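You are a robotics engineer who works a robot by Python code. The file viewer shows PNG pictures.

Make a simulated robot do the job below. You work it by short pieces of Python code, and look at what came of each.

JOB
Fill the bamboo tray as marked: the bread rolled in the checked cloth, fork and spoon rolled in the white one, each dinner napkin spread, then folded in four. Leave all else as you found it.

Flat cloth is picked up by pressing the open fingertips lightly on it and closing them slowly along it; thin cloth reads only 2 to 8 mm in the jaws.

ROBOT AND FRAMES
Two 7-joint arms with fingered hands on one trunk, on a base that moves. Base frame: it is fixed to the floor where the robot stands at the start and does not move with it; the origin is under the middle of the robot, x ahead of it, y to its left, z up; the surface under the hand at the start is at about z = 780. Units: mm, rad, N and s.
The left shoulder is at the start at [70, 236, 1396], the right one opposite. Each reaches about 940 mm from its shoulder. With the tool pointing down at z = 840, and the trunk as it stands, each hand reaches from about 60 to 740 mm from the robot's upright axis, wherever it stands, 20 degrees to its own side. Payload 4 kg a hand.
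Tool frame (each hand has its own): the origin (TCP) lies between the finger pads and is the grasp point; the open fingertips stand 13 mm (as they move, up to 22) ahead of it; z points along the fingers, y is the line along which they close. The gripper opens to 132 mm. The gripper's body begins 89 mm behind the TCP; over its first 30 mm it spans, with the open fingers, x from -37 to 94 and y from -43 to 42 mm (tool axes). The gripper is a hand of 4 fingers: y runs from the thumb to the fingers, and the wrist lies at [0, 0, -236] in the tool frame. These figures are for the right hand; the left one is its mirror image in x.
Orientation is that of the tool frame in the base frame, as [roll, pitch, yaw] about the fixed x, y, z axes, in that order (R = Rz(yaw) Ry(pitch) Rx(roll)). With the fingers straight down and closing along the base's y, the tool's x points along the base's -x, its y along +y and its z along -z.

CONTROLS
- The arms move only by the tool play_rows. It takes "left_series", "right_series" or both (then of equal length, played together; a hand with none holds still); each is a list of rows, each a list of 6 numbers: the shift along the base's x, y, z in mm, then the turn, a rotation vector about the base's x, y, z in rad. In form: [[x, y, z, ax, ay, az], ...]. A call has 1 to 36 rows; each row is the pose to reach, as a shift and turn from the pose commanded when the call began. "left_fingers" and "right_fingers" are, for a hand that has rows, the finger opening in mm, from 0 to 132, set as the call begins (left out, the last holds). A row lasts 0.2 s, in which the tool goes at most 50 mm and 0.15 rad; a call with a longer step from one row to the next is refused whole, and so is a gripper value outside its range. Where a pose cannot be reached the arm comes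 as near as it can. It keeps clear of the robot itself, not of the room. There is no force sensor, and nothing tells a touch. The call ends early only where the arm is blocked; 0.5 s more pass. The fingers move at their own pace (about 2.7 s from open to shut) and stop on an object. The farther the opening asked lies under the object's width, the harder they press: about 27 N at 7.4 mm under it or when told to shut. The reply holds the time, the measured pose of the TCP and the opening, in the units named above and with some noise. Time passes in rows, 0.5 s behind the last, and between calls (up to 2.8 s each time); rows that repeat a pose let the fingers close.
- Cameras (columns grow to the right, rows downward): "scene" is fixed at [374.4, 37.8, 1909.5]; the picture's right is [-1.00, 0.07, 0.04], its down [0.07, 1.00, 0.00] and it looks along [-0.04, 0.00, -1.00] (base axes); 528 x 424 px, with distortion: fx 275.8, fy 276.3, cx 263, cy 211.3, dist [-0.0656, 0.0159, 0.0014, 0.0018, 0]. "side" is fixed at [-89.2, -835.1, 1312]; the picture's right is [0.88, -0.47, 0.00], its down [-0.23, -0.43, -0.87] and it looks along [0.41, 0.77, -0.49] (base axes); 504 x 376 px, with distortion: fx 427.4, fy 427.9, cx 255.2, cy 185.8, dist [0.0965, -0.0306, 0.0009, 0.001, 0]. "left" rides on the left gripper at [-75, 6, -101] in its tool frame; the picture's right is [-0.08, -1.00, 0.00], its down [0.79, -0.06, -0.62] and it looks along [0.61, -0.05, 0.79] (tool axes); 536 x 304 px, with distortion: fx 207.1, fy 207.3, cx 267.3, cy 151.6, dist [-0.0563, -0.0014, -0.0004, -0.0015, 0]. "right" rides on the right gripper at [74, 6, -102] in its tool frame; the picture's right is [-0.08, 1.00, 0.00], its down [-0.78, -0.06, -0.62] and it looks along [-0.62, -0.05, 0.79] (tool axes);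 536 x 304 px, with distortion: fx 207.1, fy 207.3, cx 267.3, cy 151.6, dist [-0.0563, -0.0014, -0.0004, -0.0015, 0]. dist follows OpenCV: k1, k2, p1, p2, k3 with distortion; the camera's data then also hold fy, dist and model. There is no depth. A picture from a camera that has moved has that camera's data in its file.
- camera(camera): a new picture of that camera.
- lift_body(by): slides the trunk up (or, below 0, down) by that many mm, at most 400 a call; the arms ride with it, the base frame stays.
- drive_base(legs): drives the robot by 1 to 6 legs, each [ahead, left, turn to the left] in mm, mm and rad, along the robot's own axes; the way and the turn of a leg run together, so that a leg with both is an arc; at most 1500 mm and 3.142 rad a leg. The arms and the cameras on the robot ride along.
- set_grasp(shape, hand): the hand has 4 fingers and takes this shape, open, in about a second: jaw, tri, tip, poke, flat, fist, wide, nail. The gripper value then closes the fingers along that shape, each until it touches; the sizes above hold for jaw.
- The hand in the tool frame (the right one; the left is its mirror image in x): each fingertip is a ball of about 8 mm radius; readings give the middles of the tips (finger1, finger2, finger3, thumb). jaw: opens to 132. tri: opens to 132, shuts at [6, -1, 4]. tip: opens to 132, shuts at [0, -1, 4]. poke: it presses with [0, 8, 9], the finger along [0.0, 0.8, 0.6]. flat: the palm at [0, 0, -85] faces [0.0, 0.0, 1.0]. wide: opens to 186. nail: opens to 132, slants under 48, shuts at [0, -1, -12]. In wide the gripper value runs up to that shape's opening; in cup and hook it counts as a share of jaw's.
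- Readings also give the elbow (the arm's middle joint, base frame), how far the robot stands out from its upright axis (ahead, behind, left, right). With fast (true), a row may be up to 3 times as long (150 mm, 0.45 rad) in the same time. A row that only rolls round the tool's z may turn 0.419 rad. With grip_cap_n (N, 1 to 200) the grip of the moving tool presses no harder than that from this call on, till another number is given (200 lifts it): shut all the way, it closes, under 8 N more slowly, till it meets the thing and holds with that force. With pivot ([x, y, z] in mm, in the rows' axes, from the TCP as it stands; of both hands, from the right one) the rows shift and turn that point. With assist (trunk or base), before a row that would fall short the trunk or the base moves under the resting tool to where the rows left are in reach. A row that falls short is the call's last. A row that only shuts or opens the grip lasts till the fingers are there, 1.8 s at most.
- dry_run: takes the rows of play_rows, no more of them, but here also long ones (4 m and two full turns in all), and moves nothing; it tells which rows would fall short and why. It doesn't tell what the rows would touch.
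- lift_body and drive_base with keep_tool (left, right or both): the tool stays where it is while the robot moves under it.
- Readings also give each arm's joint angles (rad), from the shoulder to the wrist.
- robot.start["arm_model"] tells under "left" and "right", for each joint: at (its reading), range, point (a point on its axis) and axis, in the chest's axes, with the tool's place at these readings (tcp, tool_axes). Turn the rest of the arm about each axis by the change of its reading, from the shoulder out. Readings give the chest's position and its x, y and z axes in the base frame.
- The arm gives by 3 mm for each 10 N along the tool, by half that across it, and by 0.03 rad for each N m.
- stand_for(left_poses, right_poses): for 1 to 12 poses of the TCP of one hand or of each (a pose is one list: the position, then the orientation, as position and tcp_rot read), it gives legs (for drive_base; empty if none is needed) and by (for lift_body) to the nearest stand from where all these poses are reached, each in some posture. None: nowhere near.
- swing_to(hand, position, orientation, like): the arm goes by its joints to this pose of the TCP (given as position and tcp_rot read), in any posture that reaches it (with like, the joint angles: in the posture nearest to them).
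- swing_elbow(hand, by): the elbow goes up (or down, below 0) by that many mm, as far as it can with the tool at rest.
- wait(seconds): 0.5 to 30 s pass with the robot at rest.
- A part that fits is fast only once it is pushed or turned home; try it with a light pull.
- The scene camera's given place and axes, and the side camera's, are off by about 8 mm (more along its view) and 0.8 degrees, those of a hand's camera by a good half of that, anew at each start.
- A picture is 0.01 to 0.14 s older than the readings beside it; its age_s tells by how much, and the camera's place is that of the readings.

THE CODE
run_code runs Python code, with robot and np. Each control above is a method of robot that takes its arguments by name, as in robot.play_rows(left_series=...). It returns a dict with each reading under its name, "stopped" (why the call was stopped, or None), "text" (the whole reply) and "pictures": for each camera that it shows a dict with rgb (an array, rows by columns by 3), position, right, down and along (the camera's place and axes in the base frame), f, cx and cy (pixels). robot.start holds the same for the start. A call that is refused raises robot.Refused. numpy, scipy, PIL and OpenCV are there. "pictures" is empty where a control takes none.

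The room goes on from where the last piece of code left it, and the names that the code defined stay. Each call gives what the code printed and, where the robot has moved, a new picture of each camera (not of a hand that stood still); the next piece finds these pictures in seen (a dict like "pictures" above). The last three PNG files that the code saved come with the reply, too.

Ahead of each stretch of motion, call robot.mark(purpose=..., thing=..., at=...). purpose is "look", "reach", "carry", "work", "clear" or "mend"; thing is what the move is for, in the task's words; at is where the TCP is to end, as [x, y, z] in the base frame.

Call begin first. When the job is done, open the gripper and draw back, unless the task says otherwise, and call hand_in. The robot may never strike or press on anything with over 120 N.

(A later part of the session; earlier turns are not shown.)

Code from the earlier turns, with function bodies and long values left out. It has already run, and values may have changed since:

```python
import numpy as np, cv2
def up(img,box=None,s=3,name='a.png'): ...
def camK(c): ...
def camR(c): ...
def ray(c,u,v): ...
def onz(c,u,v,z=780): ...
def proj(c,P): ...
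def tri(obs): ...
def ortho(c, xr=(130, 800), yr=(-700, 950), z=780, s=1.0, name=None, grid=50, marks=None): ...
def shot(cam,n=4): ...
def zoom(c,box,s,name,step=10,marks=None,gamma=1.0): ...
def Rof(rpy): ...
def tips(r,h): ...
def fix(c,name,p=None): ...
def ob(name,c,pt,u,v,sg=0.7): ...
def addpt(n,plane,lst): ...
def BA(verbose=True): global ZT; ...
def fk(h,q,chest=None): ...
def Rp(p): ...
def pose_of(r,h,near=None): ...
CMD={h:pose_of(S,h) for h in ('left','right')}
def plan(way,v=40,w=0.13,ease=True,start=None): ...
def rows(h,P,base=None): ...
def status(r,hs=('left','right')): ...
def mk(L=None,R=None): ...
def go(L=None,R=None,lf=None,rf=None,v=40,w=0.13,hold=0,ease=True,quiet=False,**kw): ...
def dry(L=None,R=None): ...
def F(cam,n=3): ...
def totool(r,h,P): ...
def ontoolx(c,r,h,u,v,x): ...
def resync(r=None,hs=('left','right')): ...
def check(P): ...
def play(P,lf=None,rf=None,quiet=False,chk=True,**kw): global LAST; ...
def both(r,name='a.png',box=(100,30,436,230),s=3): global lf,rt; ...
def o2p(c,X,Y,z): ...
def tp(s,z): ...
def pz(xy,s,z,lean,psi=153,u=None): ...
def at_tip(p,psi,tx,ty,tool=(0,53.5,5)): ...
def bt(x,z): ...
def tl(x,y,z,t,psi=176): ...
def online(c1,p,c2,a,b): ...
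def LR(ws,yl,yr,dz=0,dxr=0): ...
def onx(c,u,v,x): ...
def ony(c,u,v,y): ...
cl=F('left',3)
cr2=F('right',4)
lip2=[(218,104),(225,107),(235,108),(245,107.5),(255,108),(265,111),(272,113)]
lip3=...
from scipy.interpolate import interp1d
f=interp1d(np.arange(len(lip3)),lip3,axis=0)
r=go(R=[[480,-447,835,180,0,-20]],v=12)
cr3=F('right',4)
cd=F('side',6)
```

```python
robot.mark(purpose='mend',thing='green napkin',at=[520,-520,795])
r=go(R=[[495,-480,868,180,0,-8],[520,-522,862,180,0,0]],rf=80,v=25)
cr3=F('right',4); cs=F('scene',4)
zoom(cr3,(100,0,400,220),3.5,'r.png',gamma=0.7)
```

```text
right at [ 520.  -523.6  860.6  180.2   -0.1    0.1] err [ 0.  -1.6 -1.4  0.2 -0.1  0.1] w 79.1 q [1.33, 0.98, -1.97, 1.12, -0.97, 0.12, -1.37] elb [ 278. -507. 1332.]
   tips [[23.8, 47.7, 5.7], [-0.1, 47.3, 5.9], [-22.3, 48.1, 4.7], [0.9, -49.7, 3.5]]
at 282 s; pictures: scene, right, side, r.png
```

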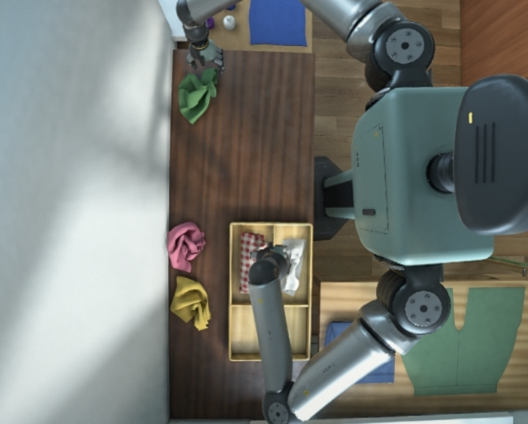

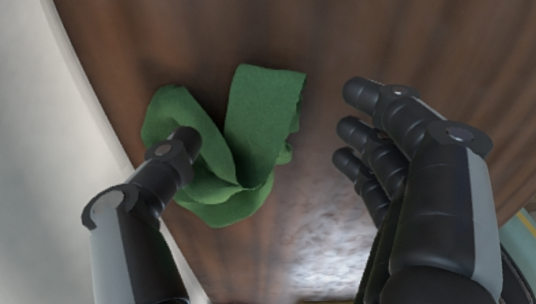

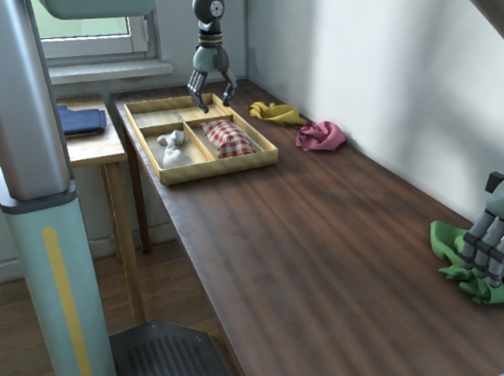

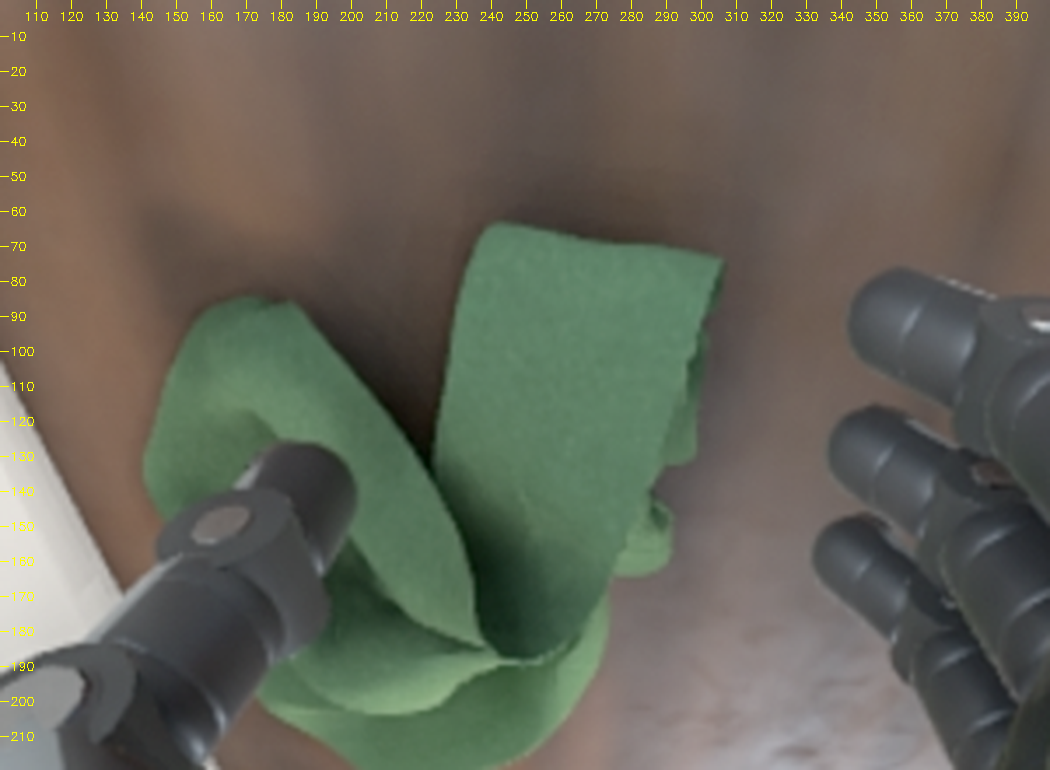

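```python
print([onz(cr3,u,v,808).round(0) for u,v in [(228,100),(298,100),(240,63),(306,74),(200,104),(224,135)]])
r=go(R=[[518,-522,830,180,0,0],[518,-522,796,180,0,0]],rf=74,v=12,quiet=True)
r=go(R=[[518,-522,796,180,0,0]],rf=0,hold=6,grip_cap_n=10)
robot.mark(purpose='work',thing='green napkin',at=[430,-300,1250])
r=go(R=[[515,-515,880,180,0,0]],v=20)
cr3=F('right',2); zoom(cr3,(100,0,436,260),3,'r.png',gamma=0.7)
```

```text
[array([ 549., -523.,  808.]), array([ 494., -519.,  808.]), array([ 535., -550.,  808.]), array([ 488., -539.,  808.]), array([ 572., -522.,  808.]), array([ 559., -491.,  808.])]
right at [ 516.5 -522.2  797.3  180.2   -0.2   -0. ] err [-1.5 -0.2  1.3  0.2 -0.2 -0. ] w 0.0 q [1.18, 0.87, -1.97, 0.93, -0.84, 0.18, -1.39] elb [ 295. -482. 1289.]
   tips [[22.3, 6.2, 5.2], [0.7, 7.3, 5.7], [-22.5, 7.2, 6.4], [0.4, -11.4, 3.9]]
right at [ 513.8 -516.3  880.7  180.2   -0.2   -0. ] err [-1.2 -1.3  0.7  0.2 -0.2 -0. ] w 0.0 q [1.38, 1.03, -1.97, 1.22, -1.0, 0.09, -1.34] elb [ 269. -518. 1345.]
   tips [[22.7, -1.8, 3.1], [-0.3, 8.4, 7.8], [-23.2, 0.1, 4.2], [0.2, -9.0, 4.4]]
at 290 s; pictures: scene, right, side, r.png
```

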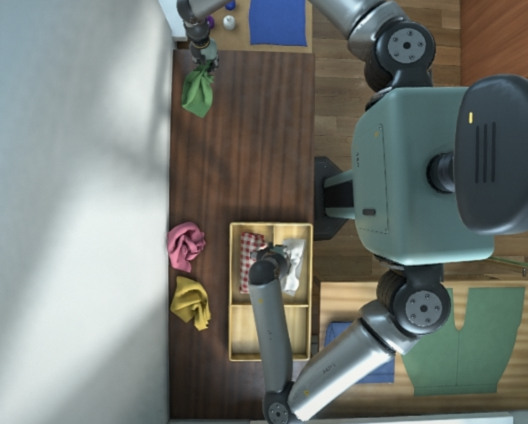

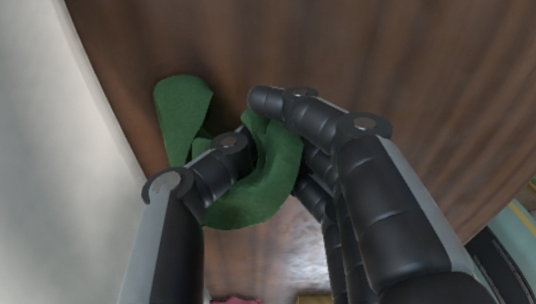

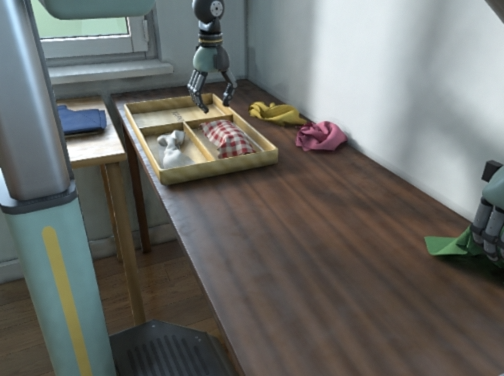

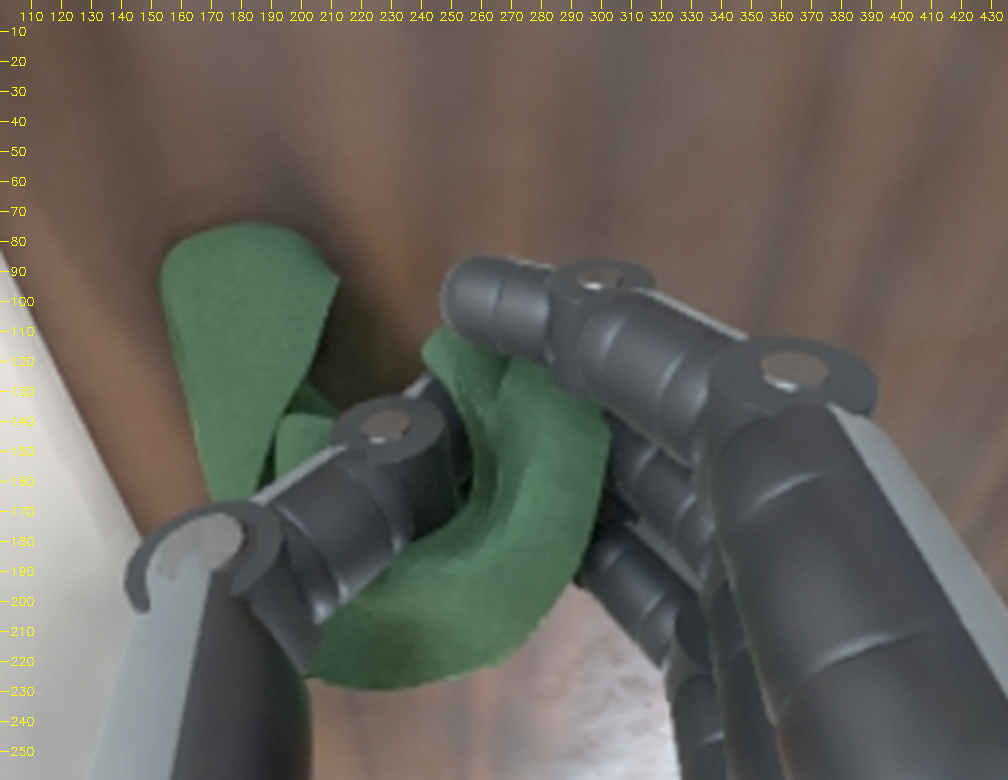

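```python
W=[[505,-470,1000,180,0,-12],[480,-350,1150,180,0,-35],[450,-200,1280,180,0,-55]]
dry(None,W)
r=go(R=W,v=35)
r=robot.wait(seconds=0.8)
cd=F('side',4); cs=F('scene',3); cl=F('left',3)
zoom(cd,(250,0,450,270),4,'s1.png',gamma=0.8)
zoom(cl,(200,100,536,304),3,'l.png',gamma=0.8)
```

```text
right hand would fall short: row 3 (row 3: joint 4 at its end (1 is at the shoulder); short by 169.0 mm and 0.297 rad; the last pose is in reach with the trunk moved by -200.0 mm; with assist the robot looks for a place from which the rows are in reach)
right fingertips at the last pose, as now bent (base frame): [[453.0, -223.0, 1281.0], [451.0, -200.0, 1269.0], [453.0, -177.0, 1278.0], [458.0, -200.0, 1286.0]]
right hand would fall short: row 12, 13, 14, 15, 16, 17 (row 12: joint 4 at its end (1 is at the shoulder); short by 28.0 mm and 0.052 rad; the last pose is in reach with the trunk moved by -200.0 mm; with assist the robot looks for a place from which the rows are in reach)
right fingertips at the last pose, as now bent (base frame): [[453.0, -223.0, 1281.0], [451.0, -200.0, 1269.0], [453.0, -177.0, 1278.0], [458.0, -200.0, 1286.0]]
Traceback (most recent call last):
  File "code117", line 3, in <module>
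    r=go(R=W,v=35)
  File "code7", line 72, in go
    return play(P,lf,rf,quiet,**kw)
  File "code17", line 10, in play
    if not ok: print(t); raise RuntimeError('dry run: not in reach, nothing moved')
                         ^^^^^^^^^^^^^^^^^^^^^^^^^^^^^^^^^^^^^^^^^^^^^^^^^^^^^^^^^^
RuntimeError: dry run: not in reach, nothing moved
at 293 s; pictures: scene, side
```

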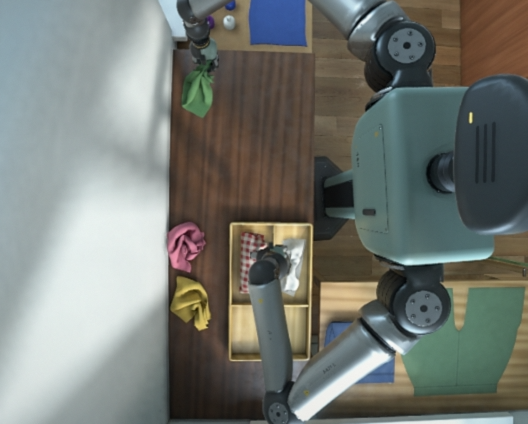

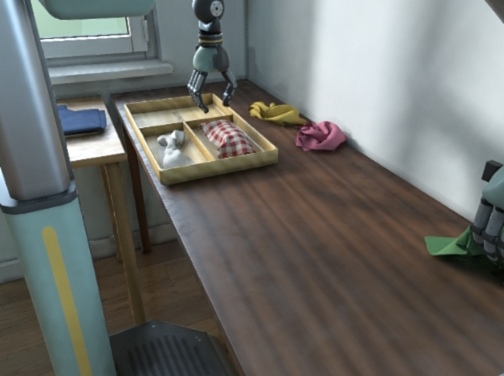

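```python
import re
def dq(L=None,R=None):
    import io,contextlib
    b=io.StringIO()
    with contextlib.redirect_stdout(b): dry(L,R)
    t=b.getvalue()
    return 'OK' if 'every row' in t else ' | '.join(l[:170] for l in t.split('\n') if 'short' in l)
for end in ([450,-200,1280,180,30,0],[450,-200,1280,180,50,0],[450,-200,1280,180,70,0],[450,-200,1340,180,70,0],[480,-200,1340,180,60,-15],[450,-200,1200,180,0,0],[450,-330,1200,180,20,0]):
    mid=[(a+b)/2 for a,b in zip(CMD['right'],end)]
    print(end,dq(None,[mid,end]))
m=robot.start['arm_model']['right']
print([ (np.round(j['range'],2).tolist()) for j in m['joints']] if isinstance(m,dict) and 'joints' in m else m)
```

```text
[450, -200, 1280, 180, 30, 0] OK
[450, -200, 1280, 180, 50, 0] OK
[450, -200, 1280, 180, 70, 0] OK
[450, -200, 1340, 180, 70, 0] OK
[480, -200, 1340, 180, 60, -15] OK
[450, -200, 1200, 180, 0, 0] OK
[450, -330, 1200, 180, 20, 0] OK
{'at': [1.43257, 0.78435, -1.67412, 2.019, -1.43065, -0.17663, 1.22784], 'range': [[-1.15192, 2.96706], [-0.40143, 2.56563], [-2.56563, 2.56563], [0.03491, 2.51327], [-1.46608, 1.46608], [-2.00713, 2.00713], [-3.00197, 3.00197]], 'point': [[66.4, -163.4, 0.3], [66.4, -236.7, 0.2], [139.4, -310.3, -9.8], [331.4, -459.9, -39.4], [447.6, -206.8, -82.8], [434.9, -202.1, -160.1], [435.2, -202.0, -215.1]], 'axis': [[0.0, -1.0, -0.0008], [-0.1353, 0.0008, -0.9908], [0.7013, -0.7063, -0.0964], [0.2068, 0.0722, 0.9757], [0.9277, -0.3314, -0.1721], [0.3367, 0.9416, 0.0022], [0.0041, 0.0008, -1.0]], 'slides': [False, False, False, False, False, False, False], 'tcp': [435.9, -201.9, -396.4], 'tool_axes': [[-1.0, 0.0004, -0.0041], [0.0004, 1.0, 0.0008], [0.0041, 0.0008, -1.0]]}
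at 293 s; pictures: scene, side
```

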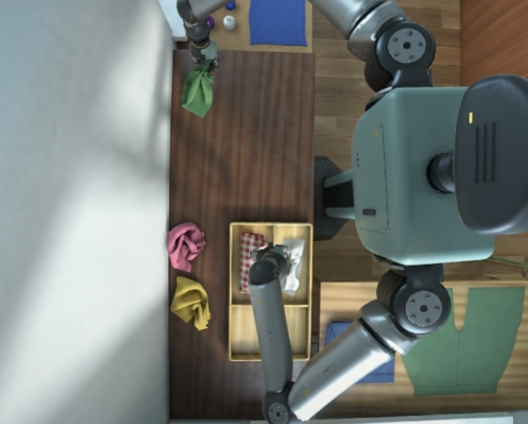

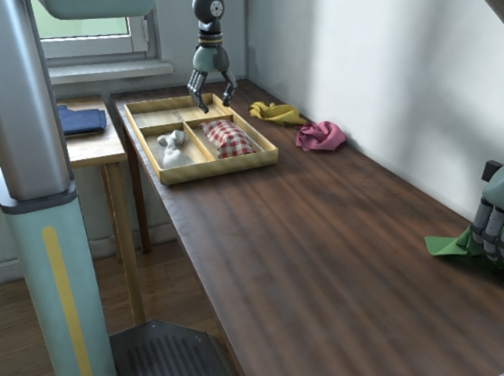

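```python
W=[[505,-470,1000,180,8,0],[480,-350,1150,180,22,0],[450,-200,1290,180,40,0]]
r=go(R=W,v=35)
cd=F('side',4); cs=F('scene',3); cl=F('left',3)
zoom(cd,(250,0,450,270),4,'s1.png',gamma=0.8)
zoom(cl,(200,100,536,304),3,'l.png',gamma=0.8)
```

```text
right at [ 450.1 -200.9 1290.8  180.2   39.9    0.1] err [ 0.1 -0.9  0.8  0.2 -0.1  0.1] w 0.0 q [2.1, 1.24, -1.73, 2.06, -1.16, 0.73, -0.46] elb [ 196. -555. 1466.]
   tips [[22.7, -1.8, 3.1], [-0.3, 8.4, 7.8], [-23.2, 0.1, 4.2], [0.2, -9.0, 4.4]]
at 299 s; pictures: scene, right, side, s1.png, l.png
```

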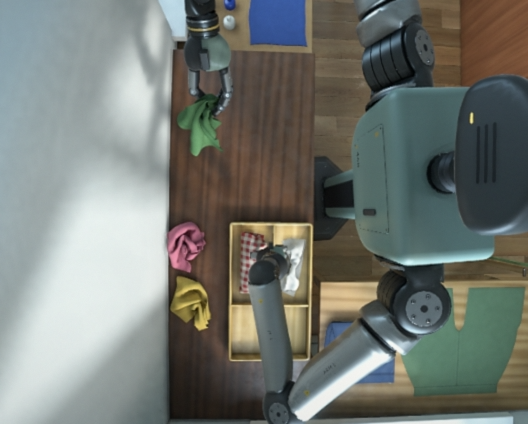

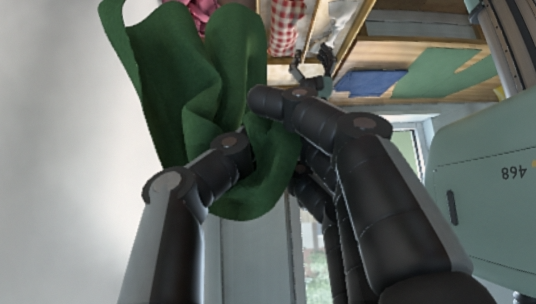

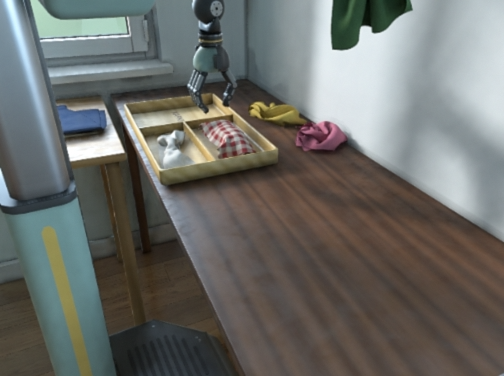

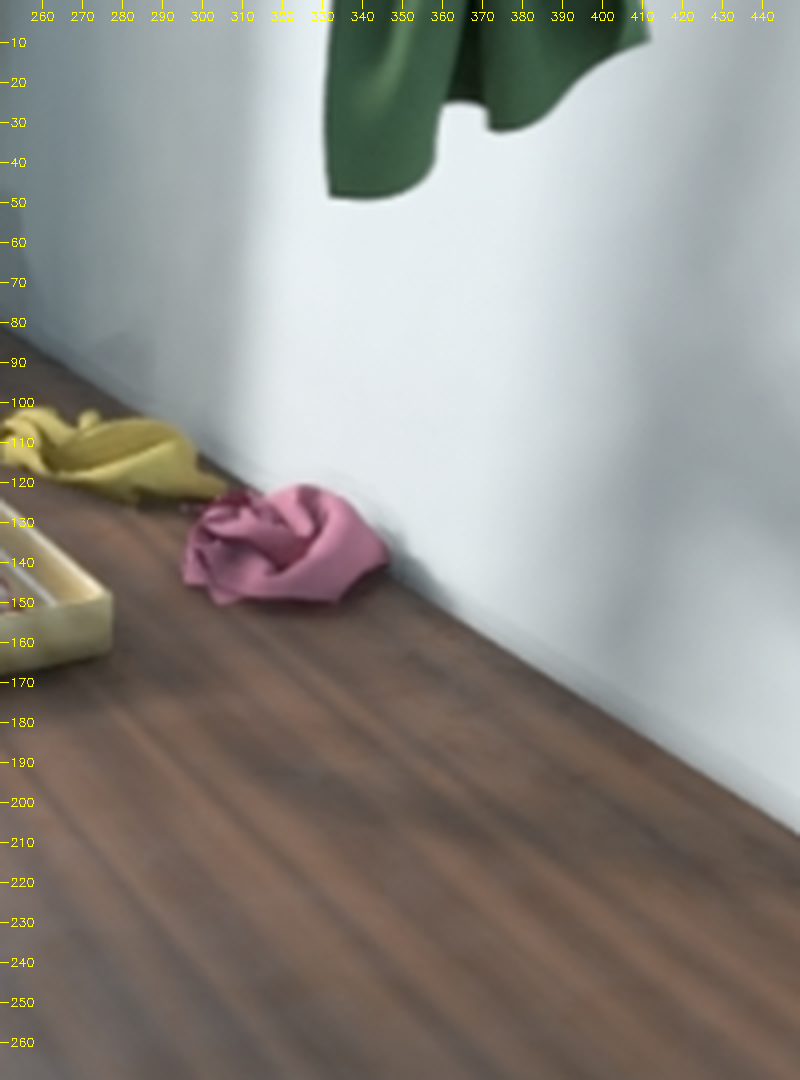

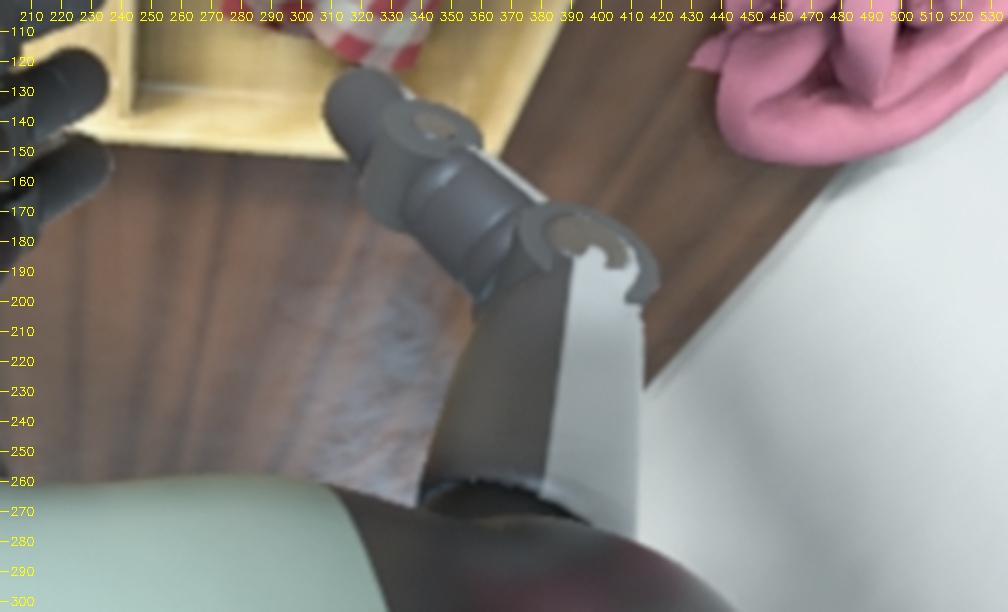

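```python
for p in [(332,49),(357,43),(372,32),(412,10)]:
    print(p,[onx(cd,*p,x).round(0) for x in (430,460,490,520)])
zoom(cs,(160,75,250,170),10,'c.png',gamma=0.6)
cr3=F('right',3); zoom(cr3,(80,0,340,230),4,'r.png',gamma=0.55)
```

```text
(332, 49) [array([ 430., -158., 1138.]), array([ 460., -119., 1128.]), array([ 490.,  -80., 1117.]), array([ 520.,  -41., 1107.])]
(357, 43) [array([ 430., -226., 1160.]), array([ 460., -191., 1151.]), array([ 490., -156., 1142.]), array([ 520., -121., 1133.])]
(372, 32) [array([ 430., -260., 1183.]), array([ 460., -227., 1175.]), array([ 490., -193., 1167.]), array([ 520., -160., 1160.])]
(412, 10) [array([ 430., -336., 1224.]), array([ 460., -307., 1218.]), array([ 490., -279., 1213.]), array([ 520., -250., 1208.])]
at 299 s; pictures: c.png, r.png
```

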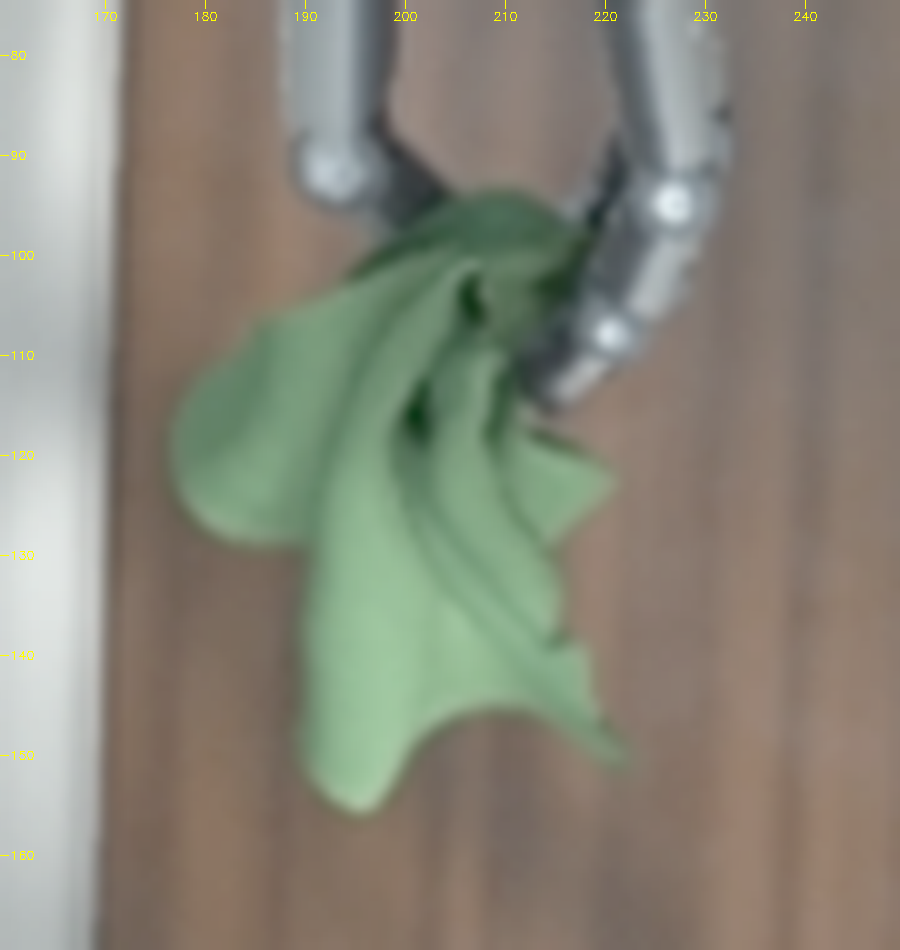

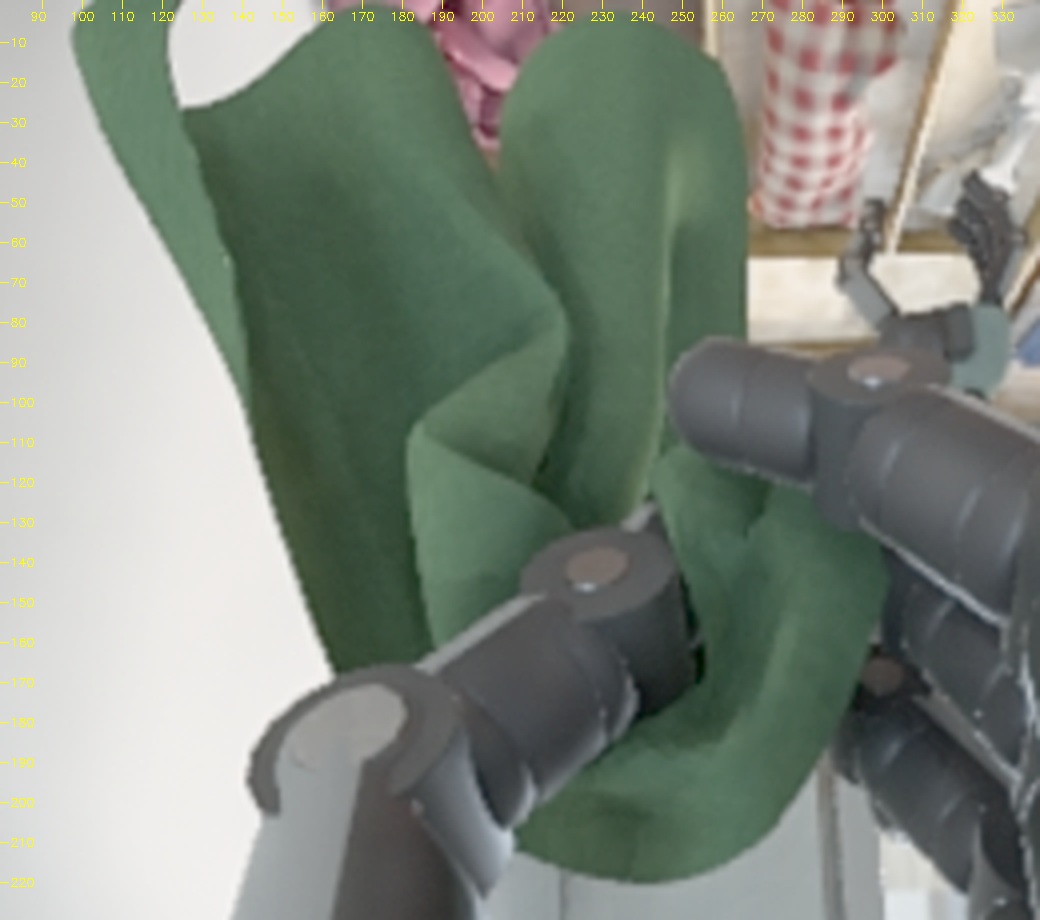

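```python
robot.mark(purpose='reach',thing='green napkin',at=[440,-20,1040])
r=go(L=[[385,110,1000,178,-25,0],[445,10,1050,180,-55,0]],R=[[450,-200,1225,180,35,0],[450,-200,1165,180,30,0]],lf=90,v=30)
cd=F('side',4); cs=F('scene',3); cl=F('left',3)
zoom(cd,(290,0,450,140),6.5,'s1.png',gamma=0.55)
zoom(cl,(150,20,400,250),4.2,'l.png',gamma=0.6)
zoom(cs,(170,90,260,185),10,'c.png',gamma=0.6)
```

```text
left at [ 445.5   11.3 1049.1  180.4  -54.7   -0.2] err [ 0.5  1.3 -0.9  0.4  0.3 -0.2] w 87.8 q [1.26, 0.93, -1.7, 2.02, -0.49, 0.19, -0.57] elb [ 292.  499. 1321.]
   tips [[-22.9, 53.0, 6.6], [0.2, 53.0, 4.9], [23.5, 53.2, 5.9], [-0.2, -54.0, 4.0]]
right at [ 450.2 -201.1 1164.5  180.2   30.    -0.1] err [ 0.2 -1.1 -0.5  0.2 -0.  -0.1] w 0.0 q [1.9, 1.18, -1.82, 2.13, -1.1, 0.42, -0.52] elb [ 225. -544. 1442.]
   tips [[22.7, -1.8, 3.1], [-0.3, 8.4, 7.8], [-23.2, 0.1, 4.2], [0.2, -9.0, 4.4]]
at 302 s; pictures: scene, right, left, side, s1.png, l.png, c.png
```

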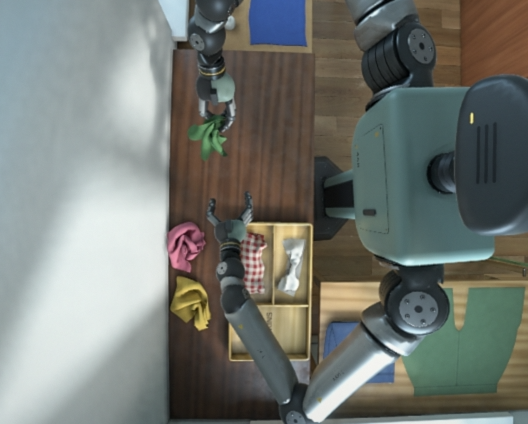

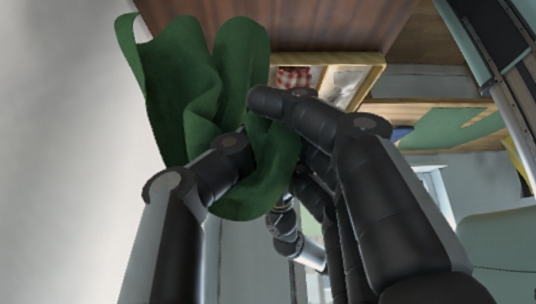

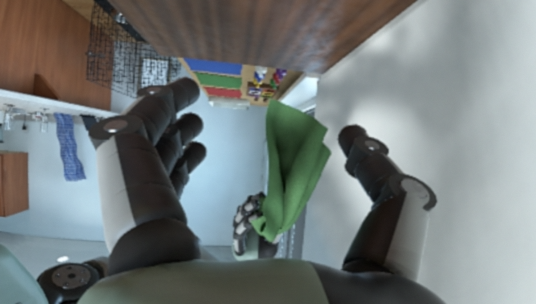

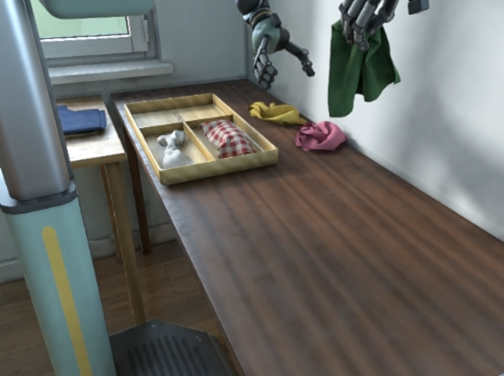

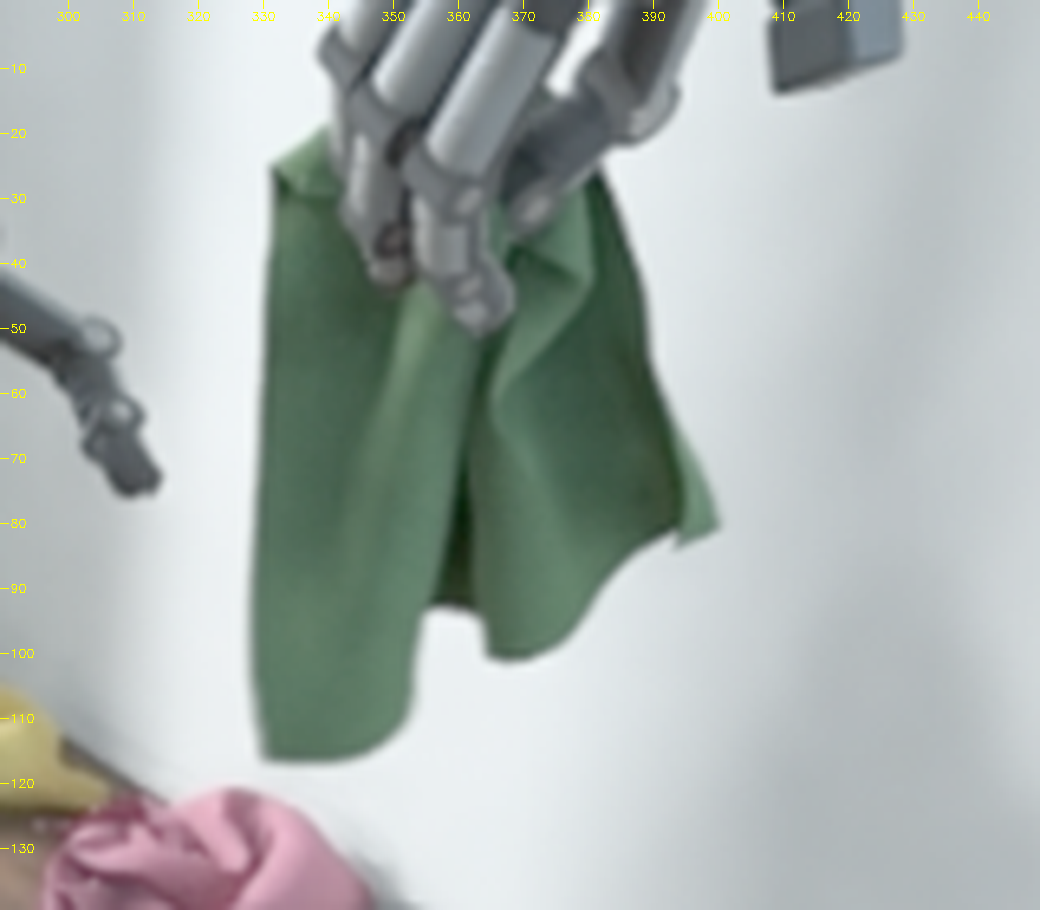

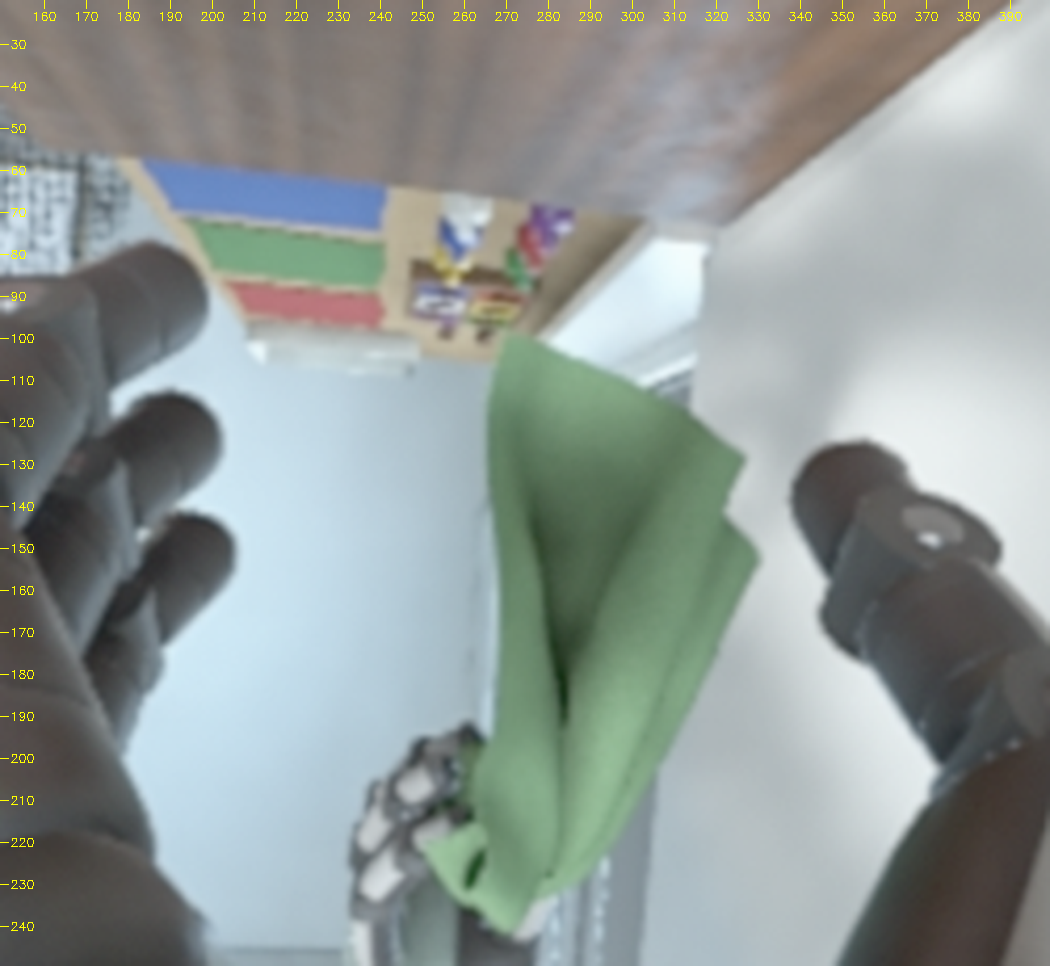

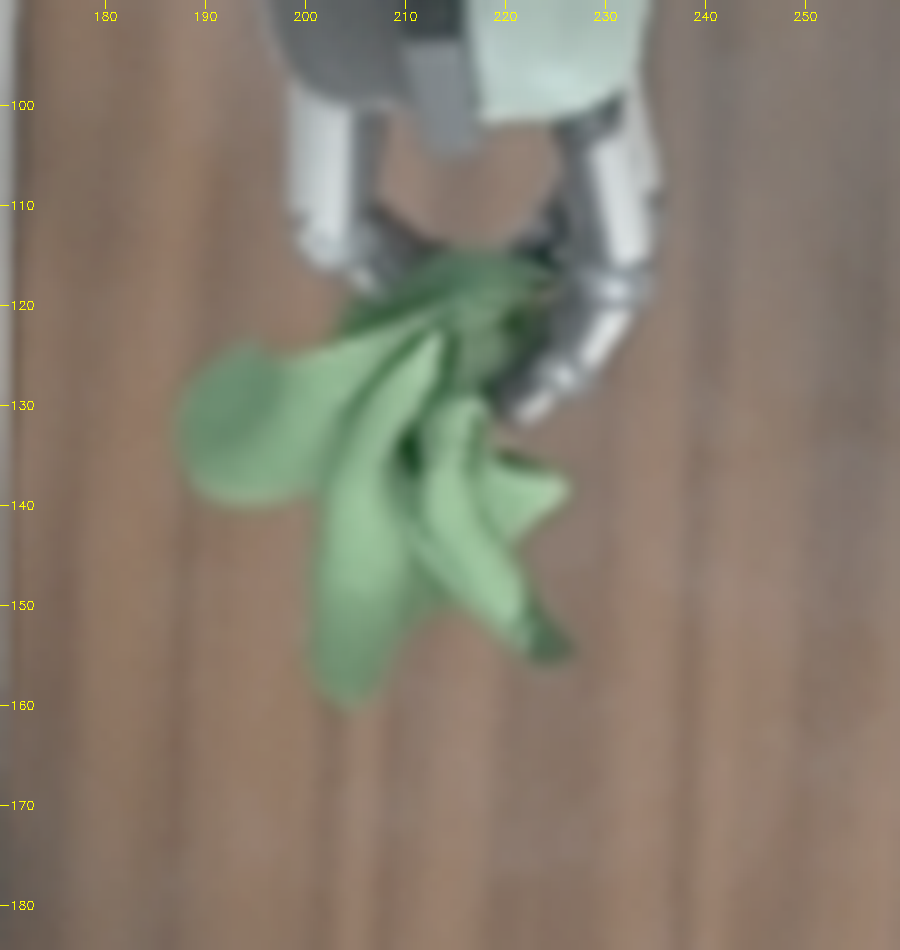

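```python
print('flap tip',tri([(cl,250.5,220),(cd,331,25),(cs,226.5,138.5)]))
print('low',tri([(cl,269,99.5),(cd,330,116.5)]),tri([(cs,227,155),(cd,330,116.5)]))
print('far low',tri([(cl,327,128.5),(cs,204,160)]), tri([(cl,331,152.5),(cd,400,80)]))
print(tips(r,'right'))
cl=F('left',8); zoom(cl,(225,180,305,255),12,'l.png',gamma=1.0)
cd=F('side',8); zoom(cd,(320,0,400,65),12,'s1.png',gamma=0.7)
cr3=F('right',4); zoom(cr3,(100,0,340,230),4.2,'r.png',gamma=0.5)
```

```text
flap tip (array([ 433.4, -150.9, 1173.7]), [5.896215286110086, 6.2773068304113275, 1.2109905745948828])
low (array([ 450.2, -144.7,  996. ]), [1.1155208495889173, 1.1155208495888558]) (array([ 450.5, -143.2,  996.2]), [1.2729504273792236, 1.2729504273791374])
far low (array([ 524.1, -123.1, 1030.1]), [2.8120978969141777, 2.8120978969143264]) (array([ 567.1, -206.1, 1067.6]), [4.090862077486963, 4.090862077486767])
[[ 452.1 -219.2 1150.5]
 [ 441.8 -197.  1157.9]
 [ 450.  -178.9 1172.4]
 [ 459.2 -199.1 1160.6]]
at 302 s; pictures: l.png, s1.png, r.png
```

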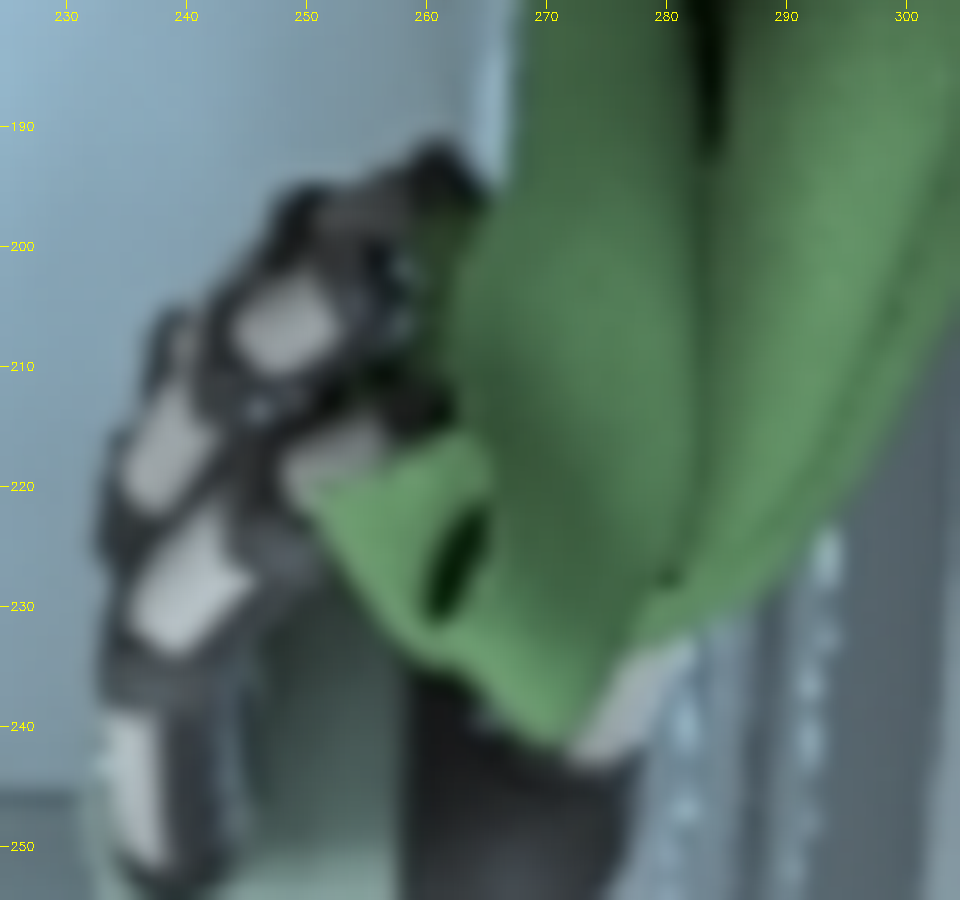

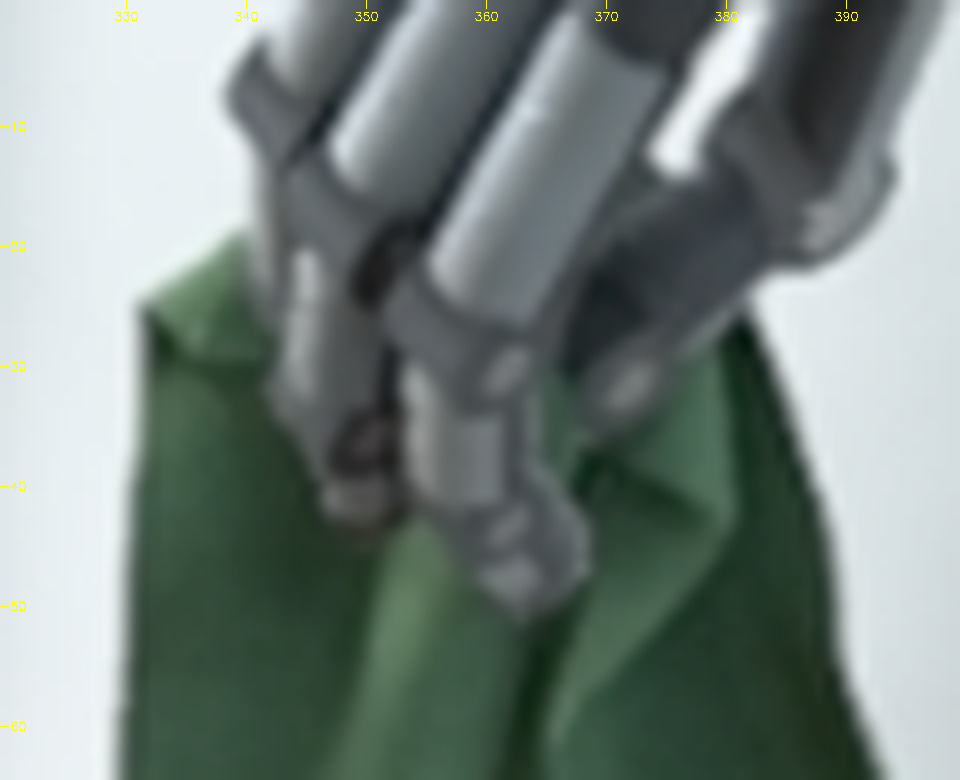

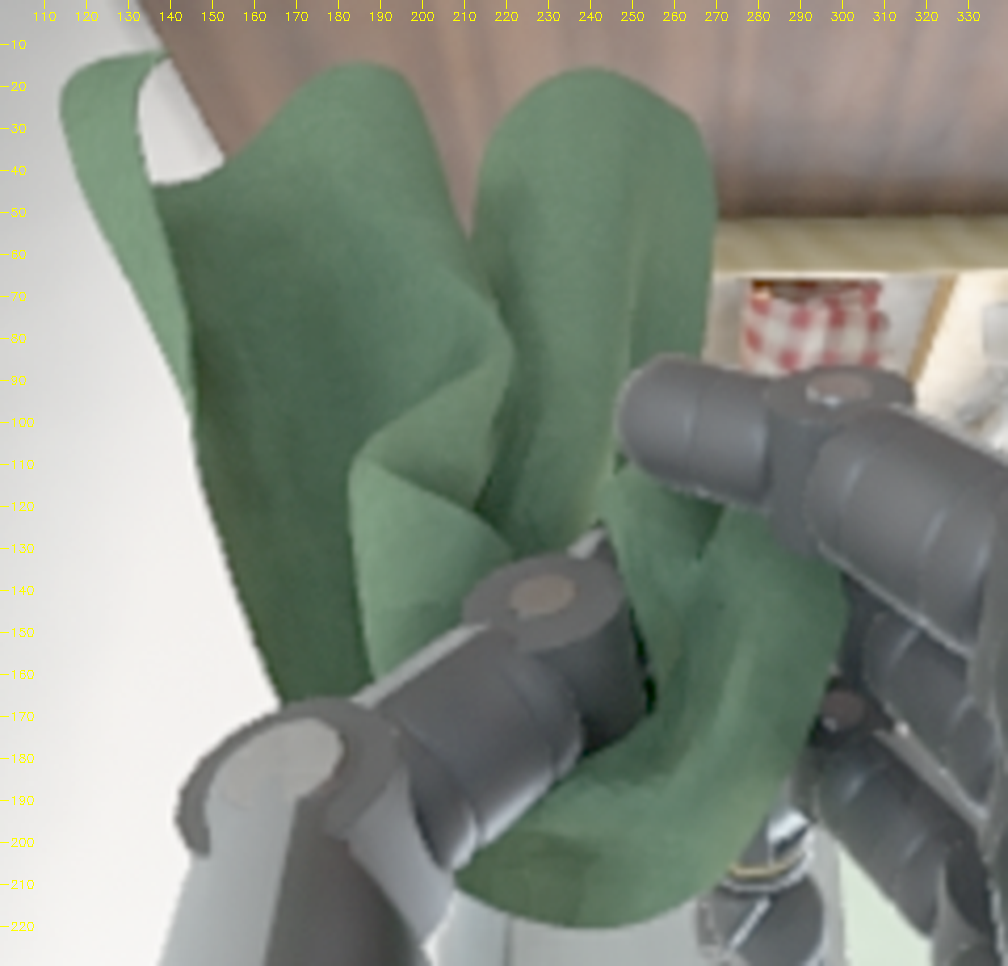

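```python
print([onz(cs,u,v,1010).round(0) for u,v in [(212,149),(218,152),(227,155)]])
robot.mark(purpose='reach',thing='green napkin',at=[452,-148,1013])
r=go(L=[[450,-70,1030,180,-60,0],[451,-105,1020,180,-62,0]],lf=40,v=20)
cl2=F('left',4); cd=F('side',4); cs=F('scene',3)
zoom(cl2,(170,30,400,260),4.5,'l.png',gamma=0.7)
zoom(cd,(290,0,450,140),6.5,'s1.png',gamma=0.55)
```

```text
[array([ 496., -162., 1010.]), array([ 477., -151., 1010.]), array([ 448., -140., 1010.])]
left at [ 450.8 -105.4 1019.3  180.6  -61.8   -0.3] err [-0.2 -0.4 -0.7  0.6  0.2 -0.3] w 41.3 q [1.12, 0.64, -1.7, 1.83, -0.32, 0.12, -0.59] elb [ 337.  417. 1262.]
   tips [[-22.8, 27.8, 5.3], [-0.3, 28.2, 5.1], [22.8, 27.4, 4.0], [-0.7, -29.7, 4.0]]
at 304 s; pictures: scene, left, side, l.png, s1.png
```

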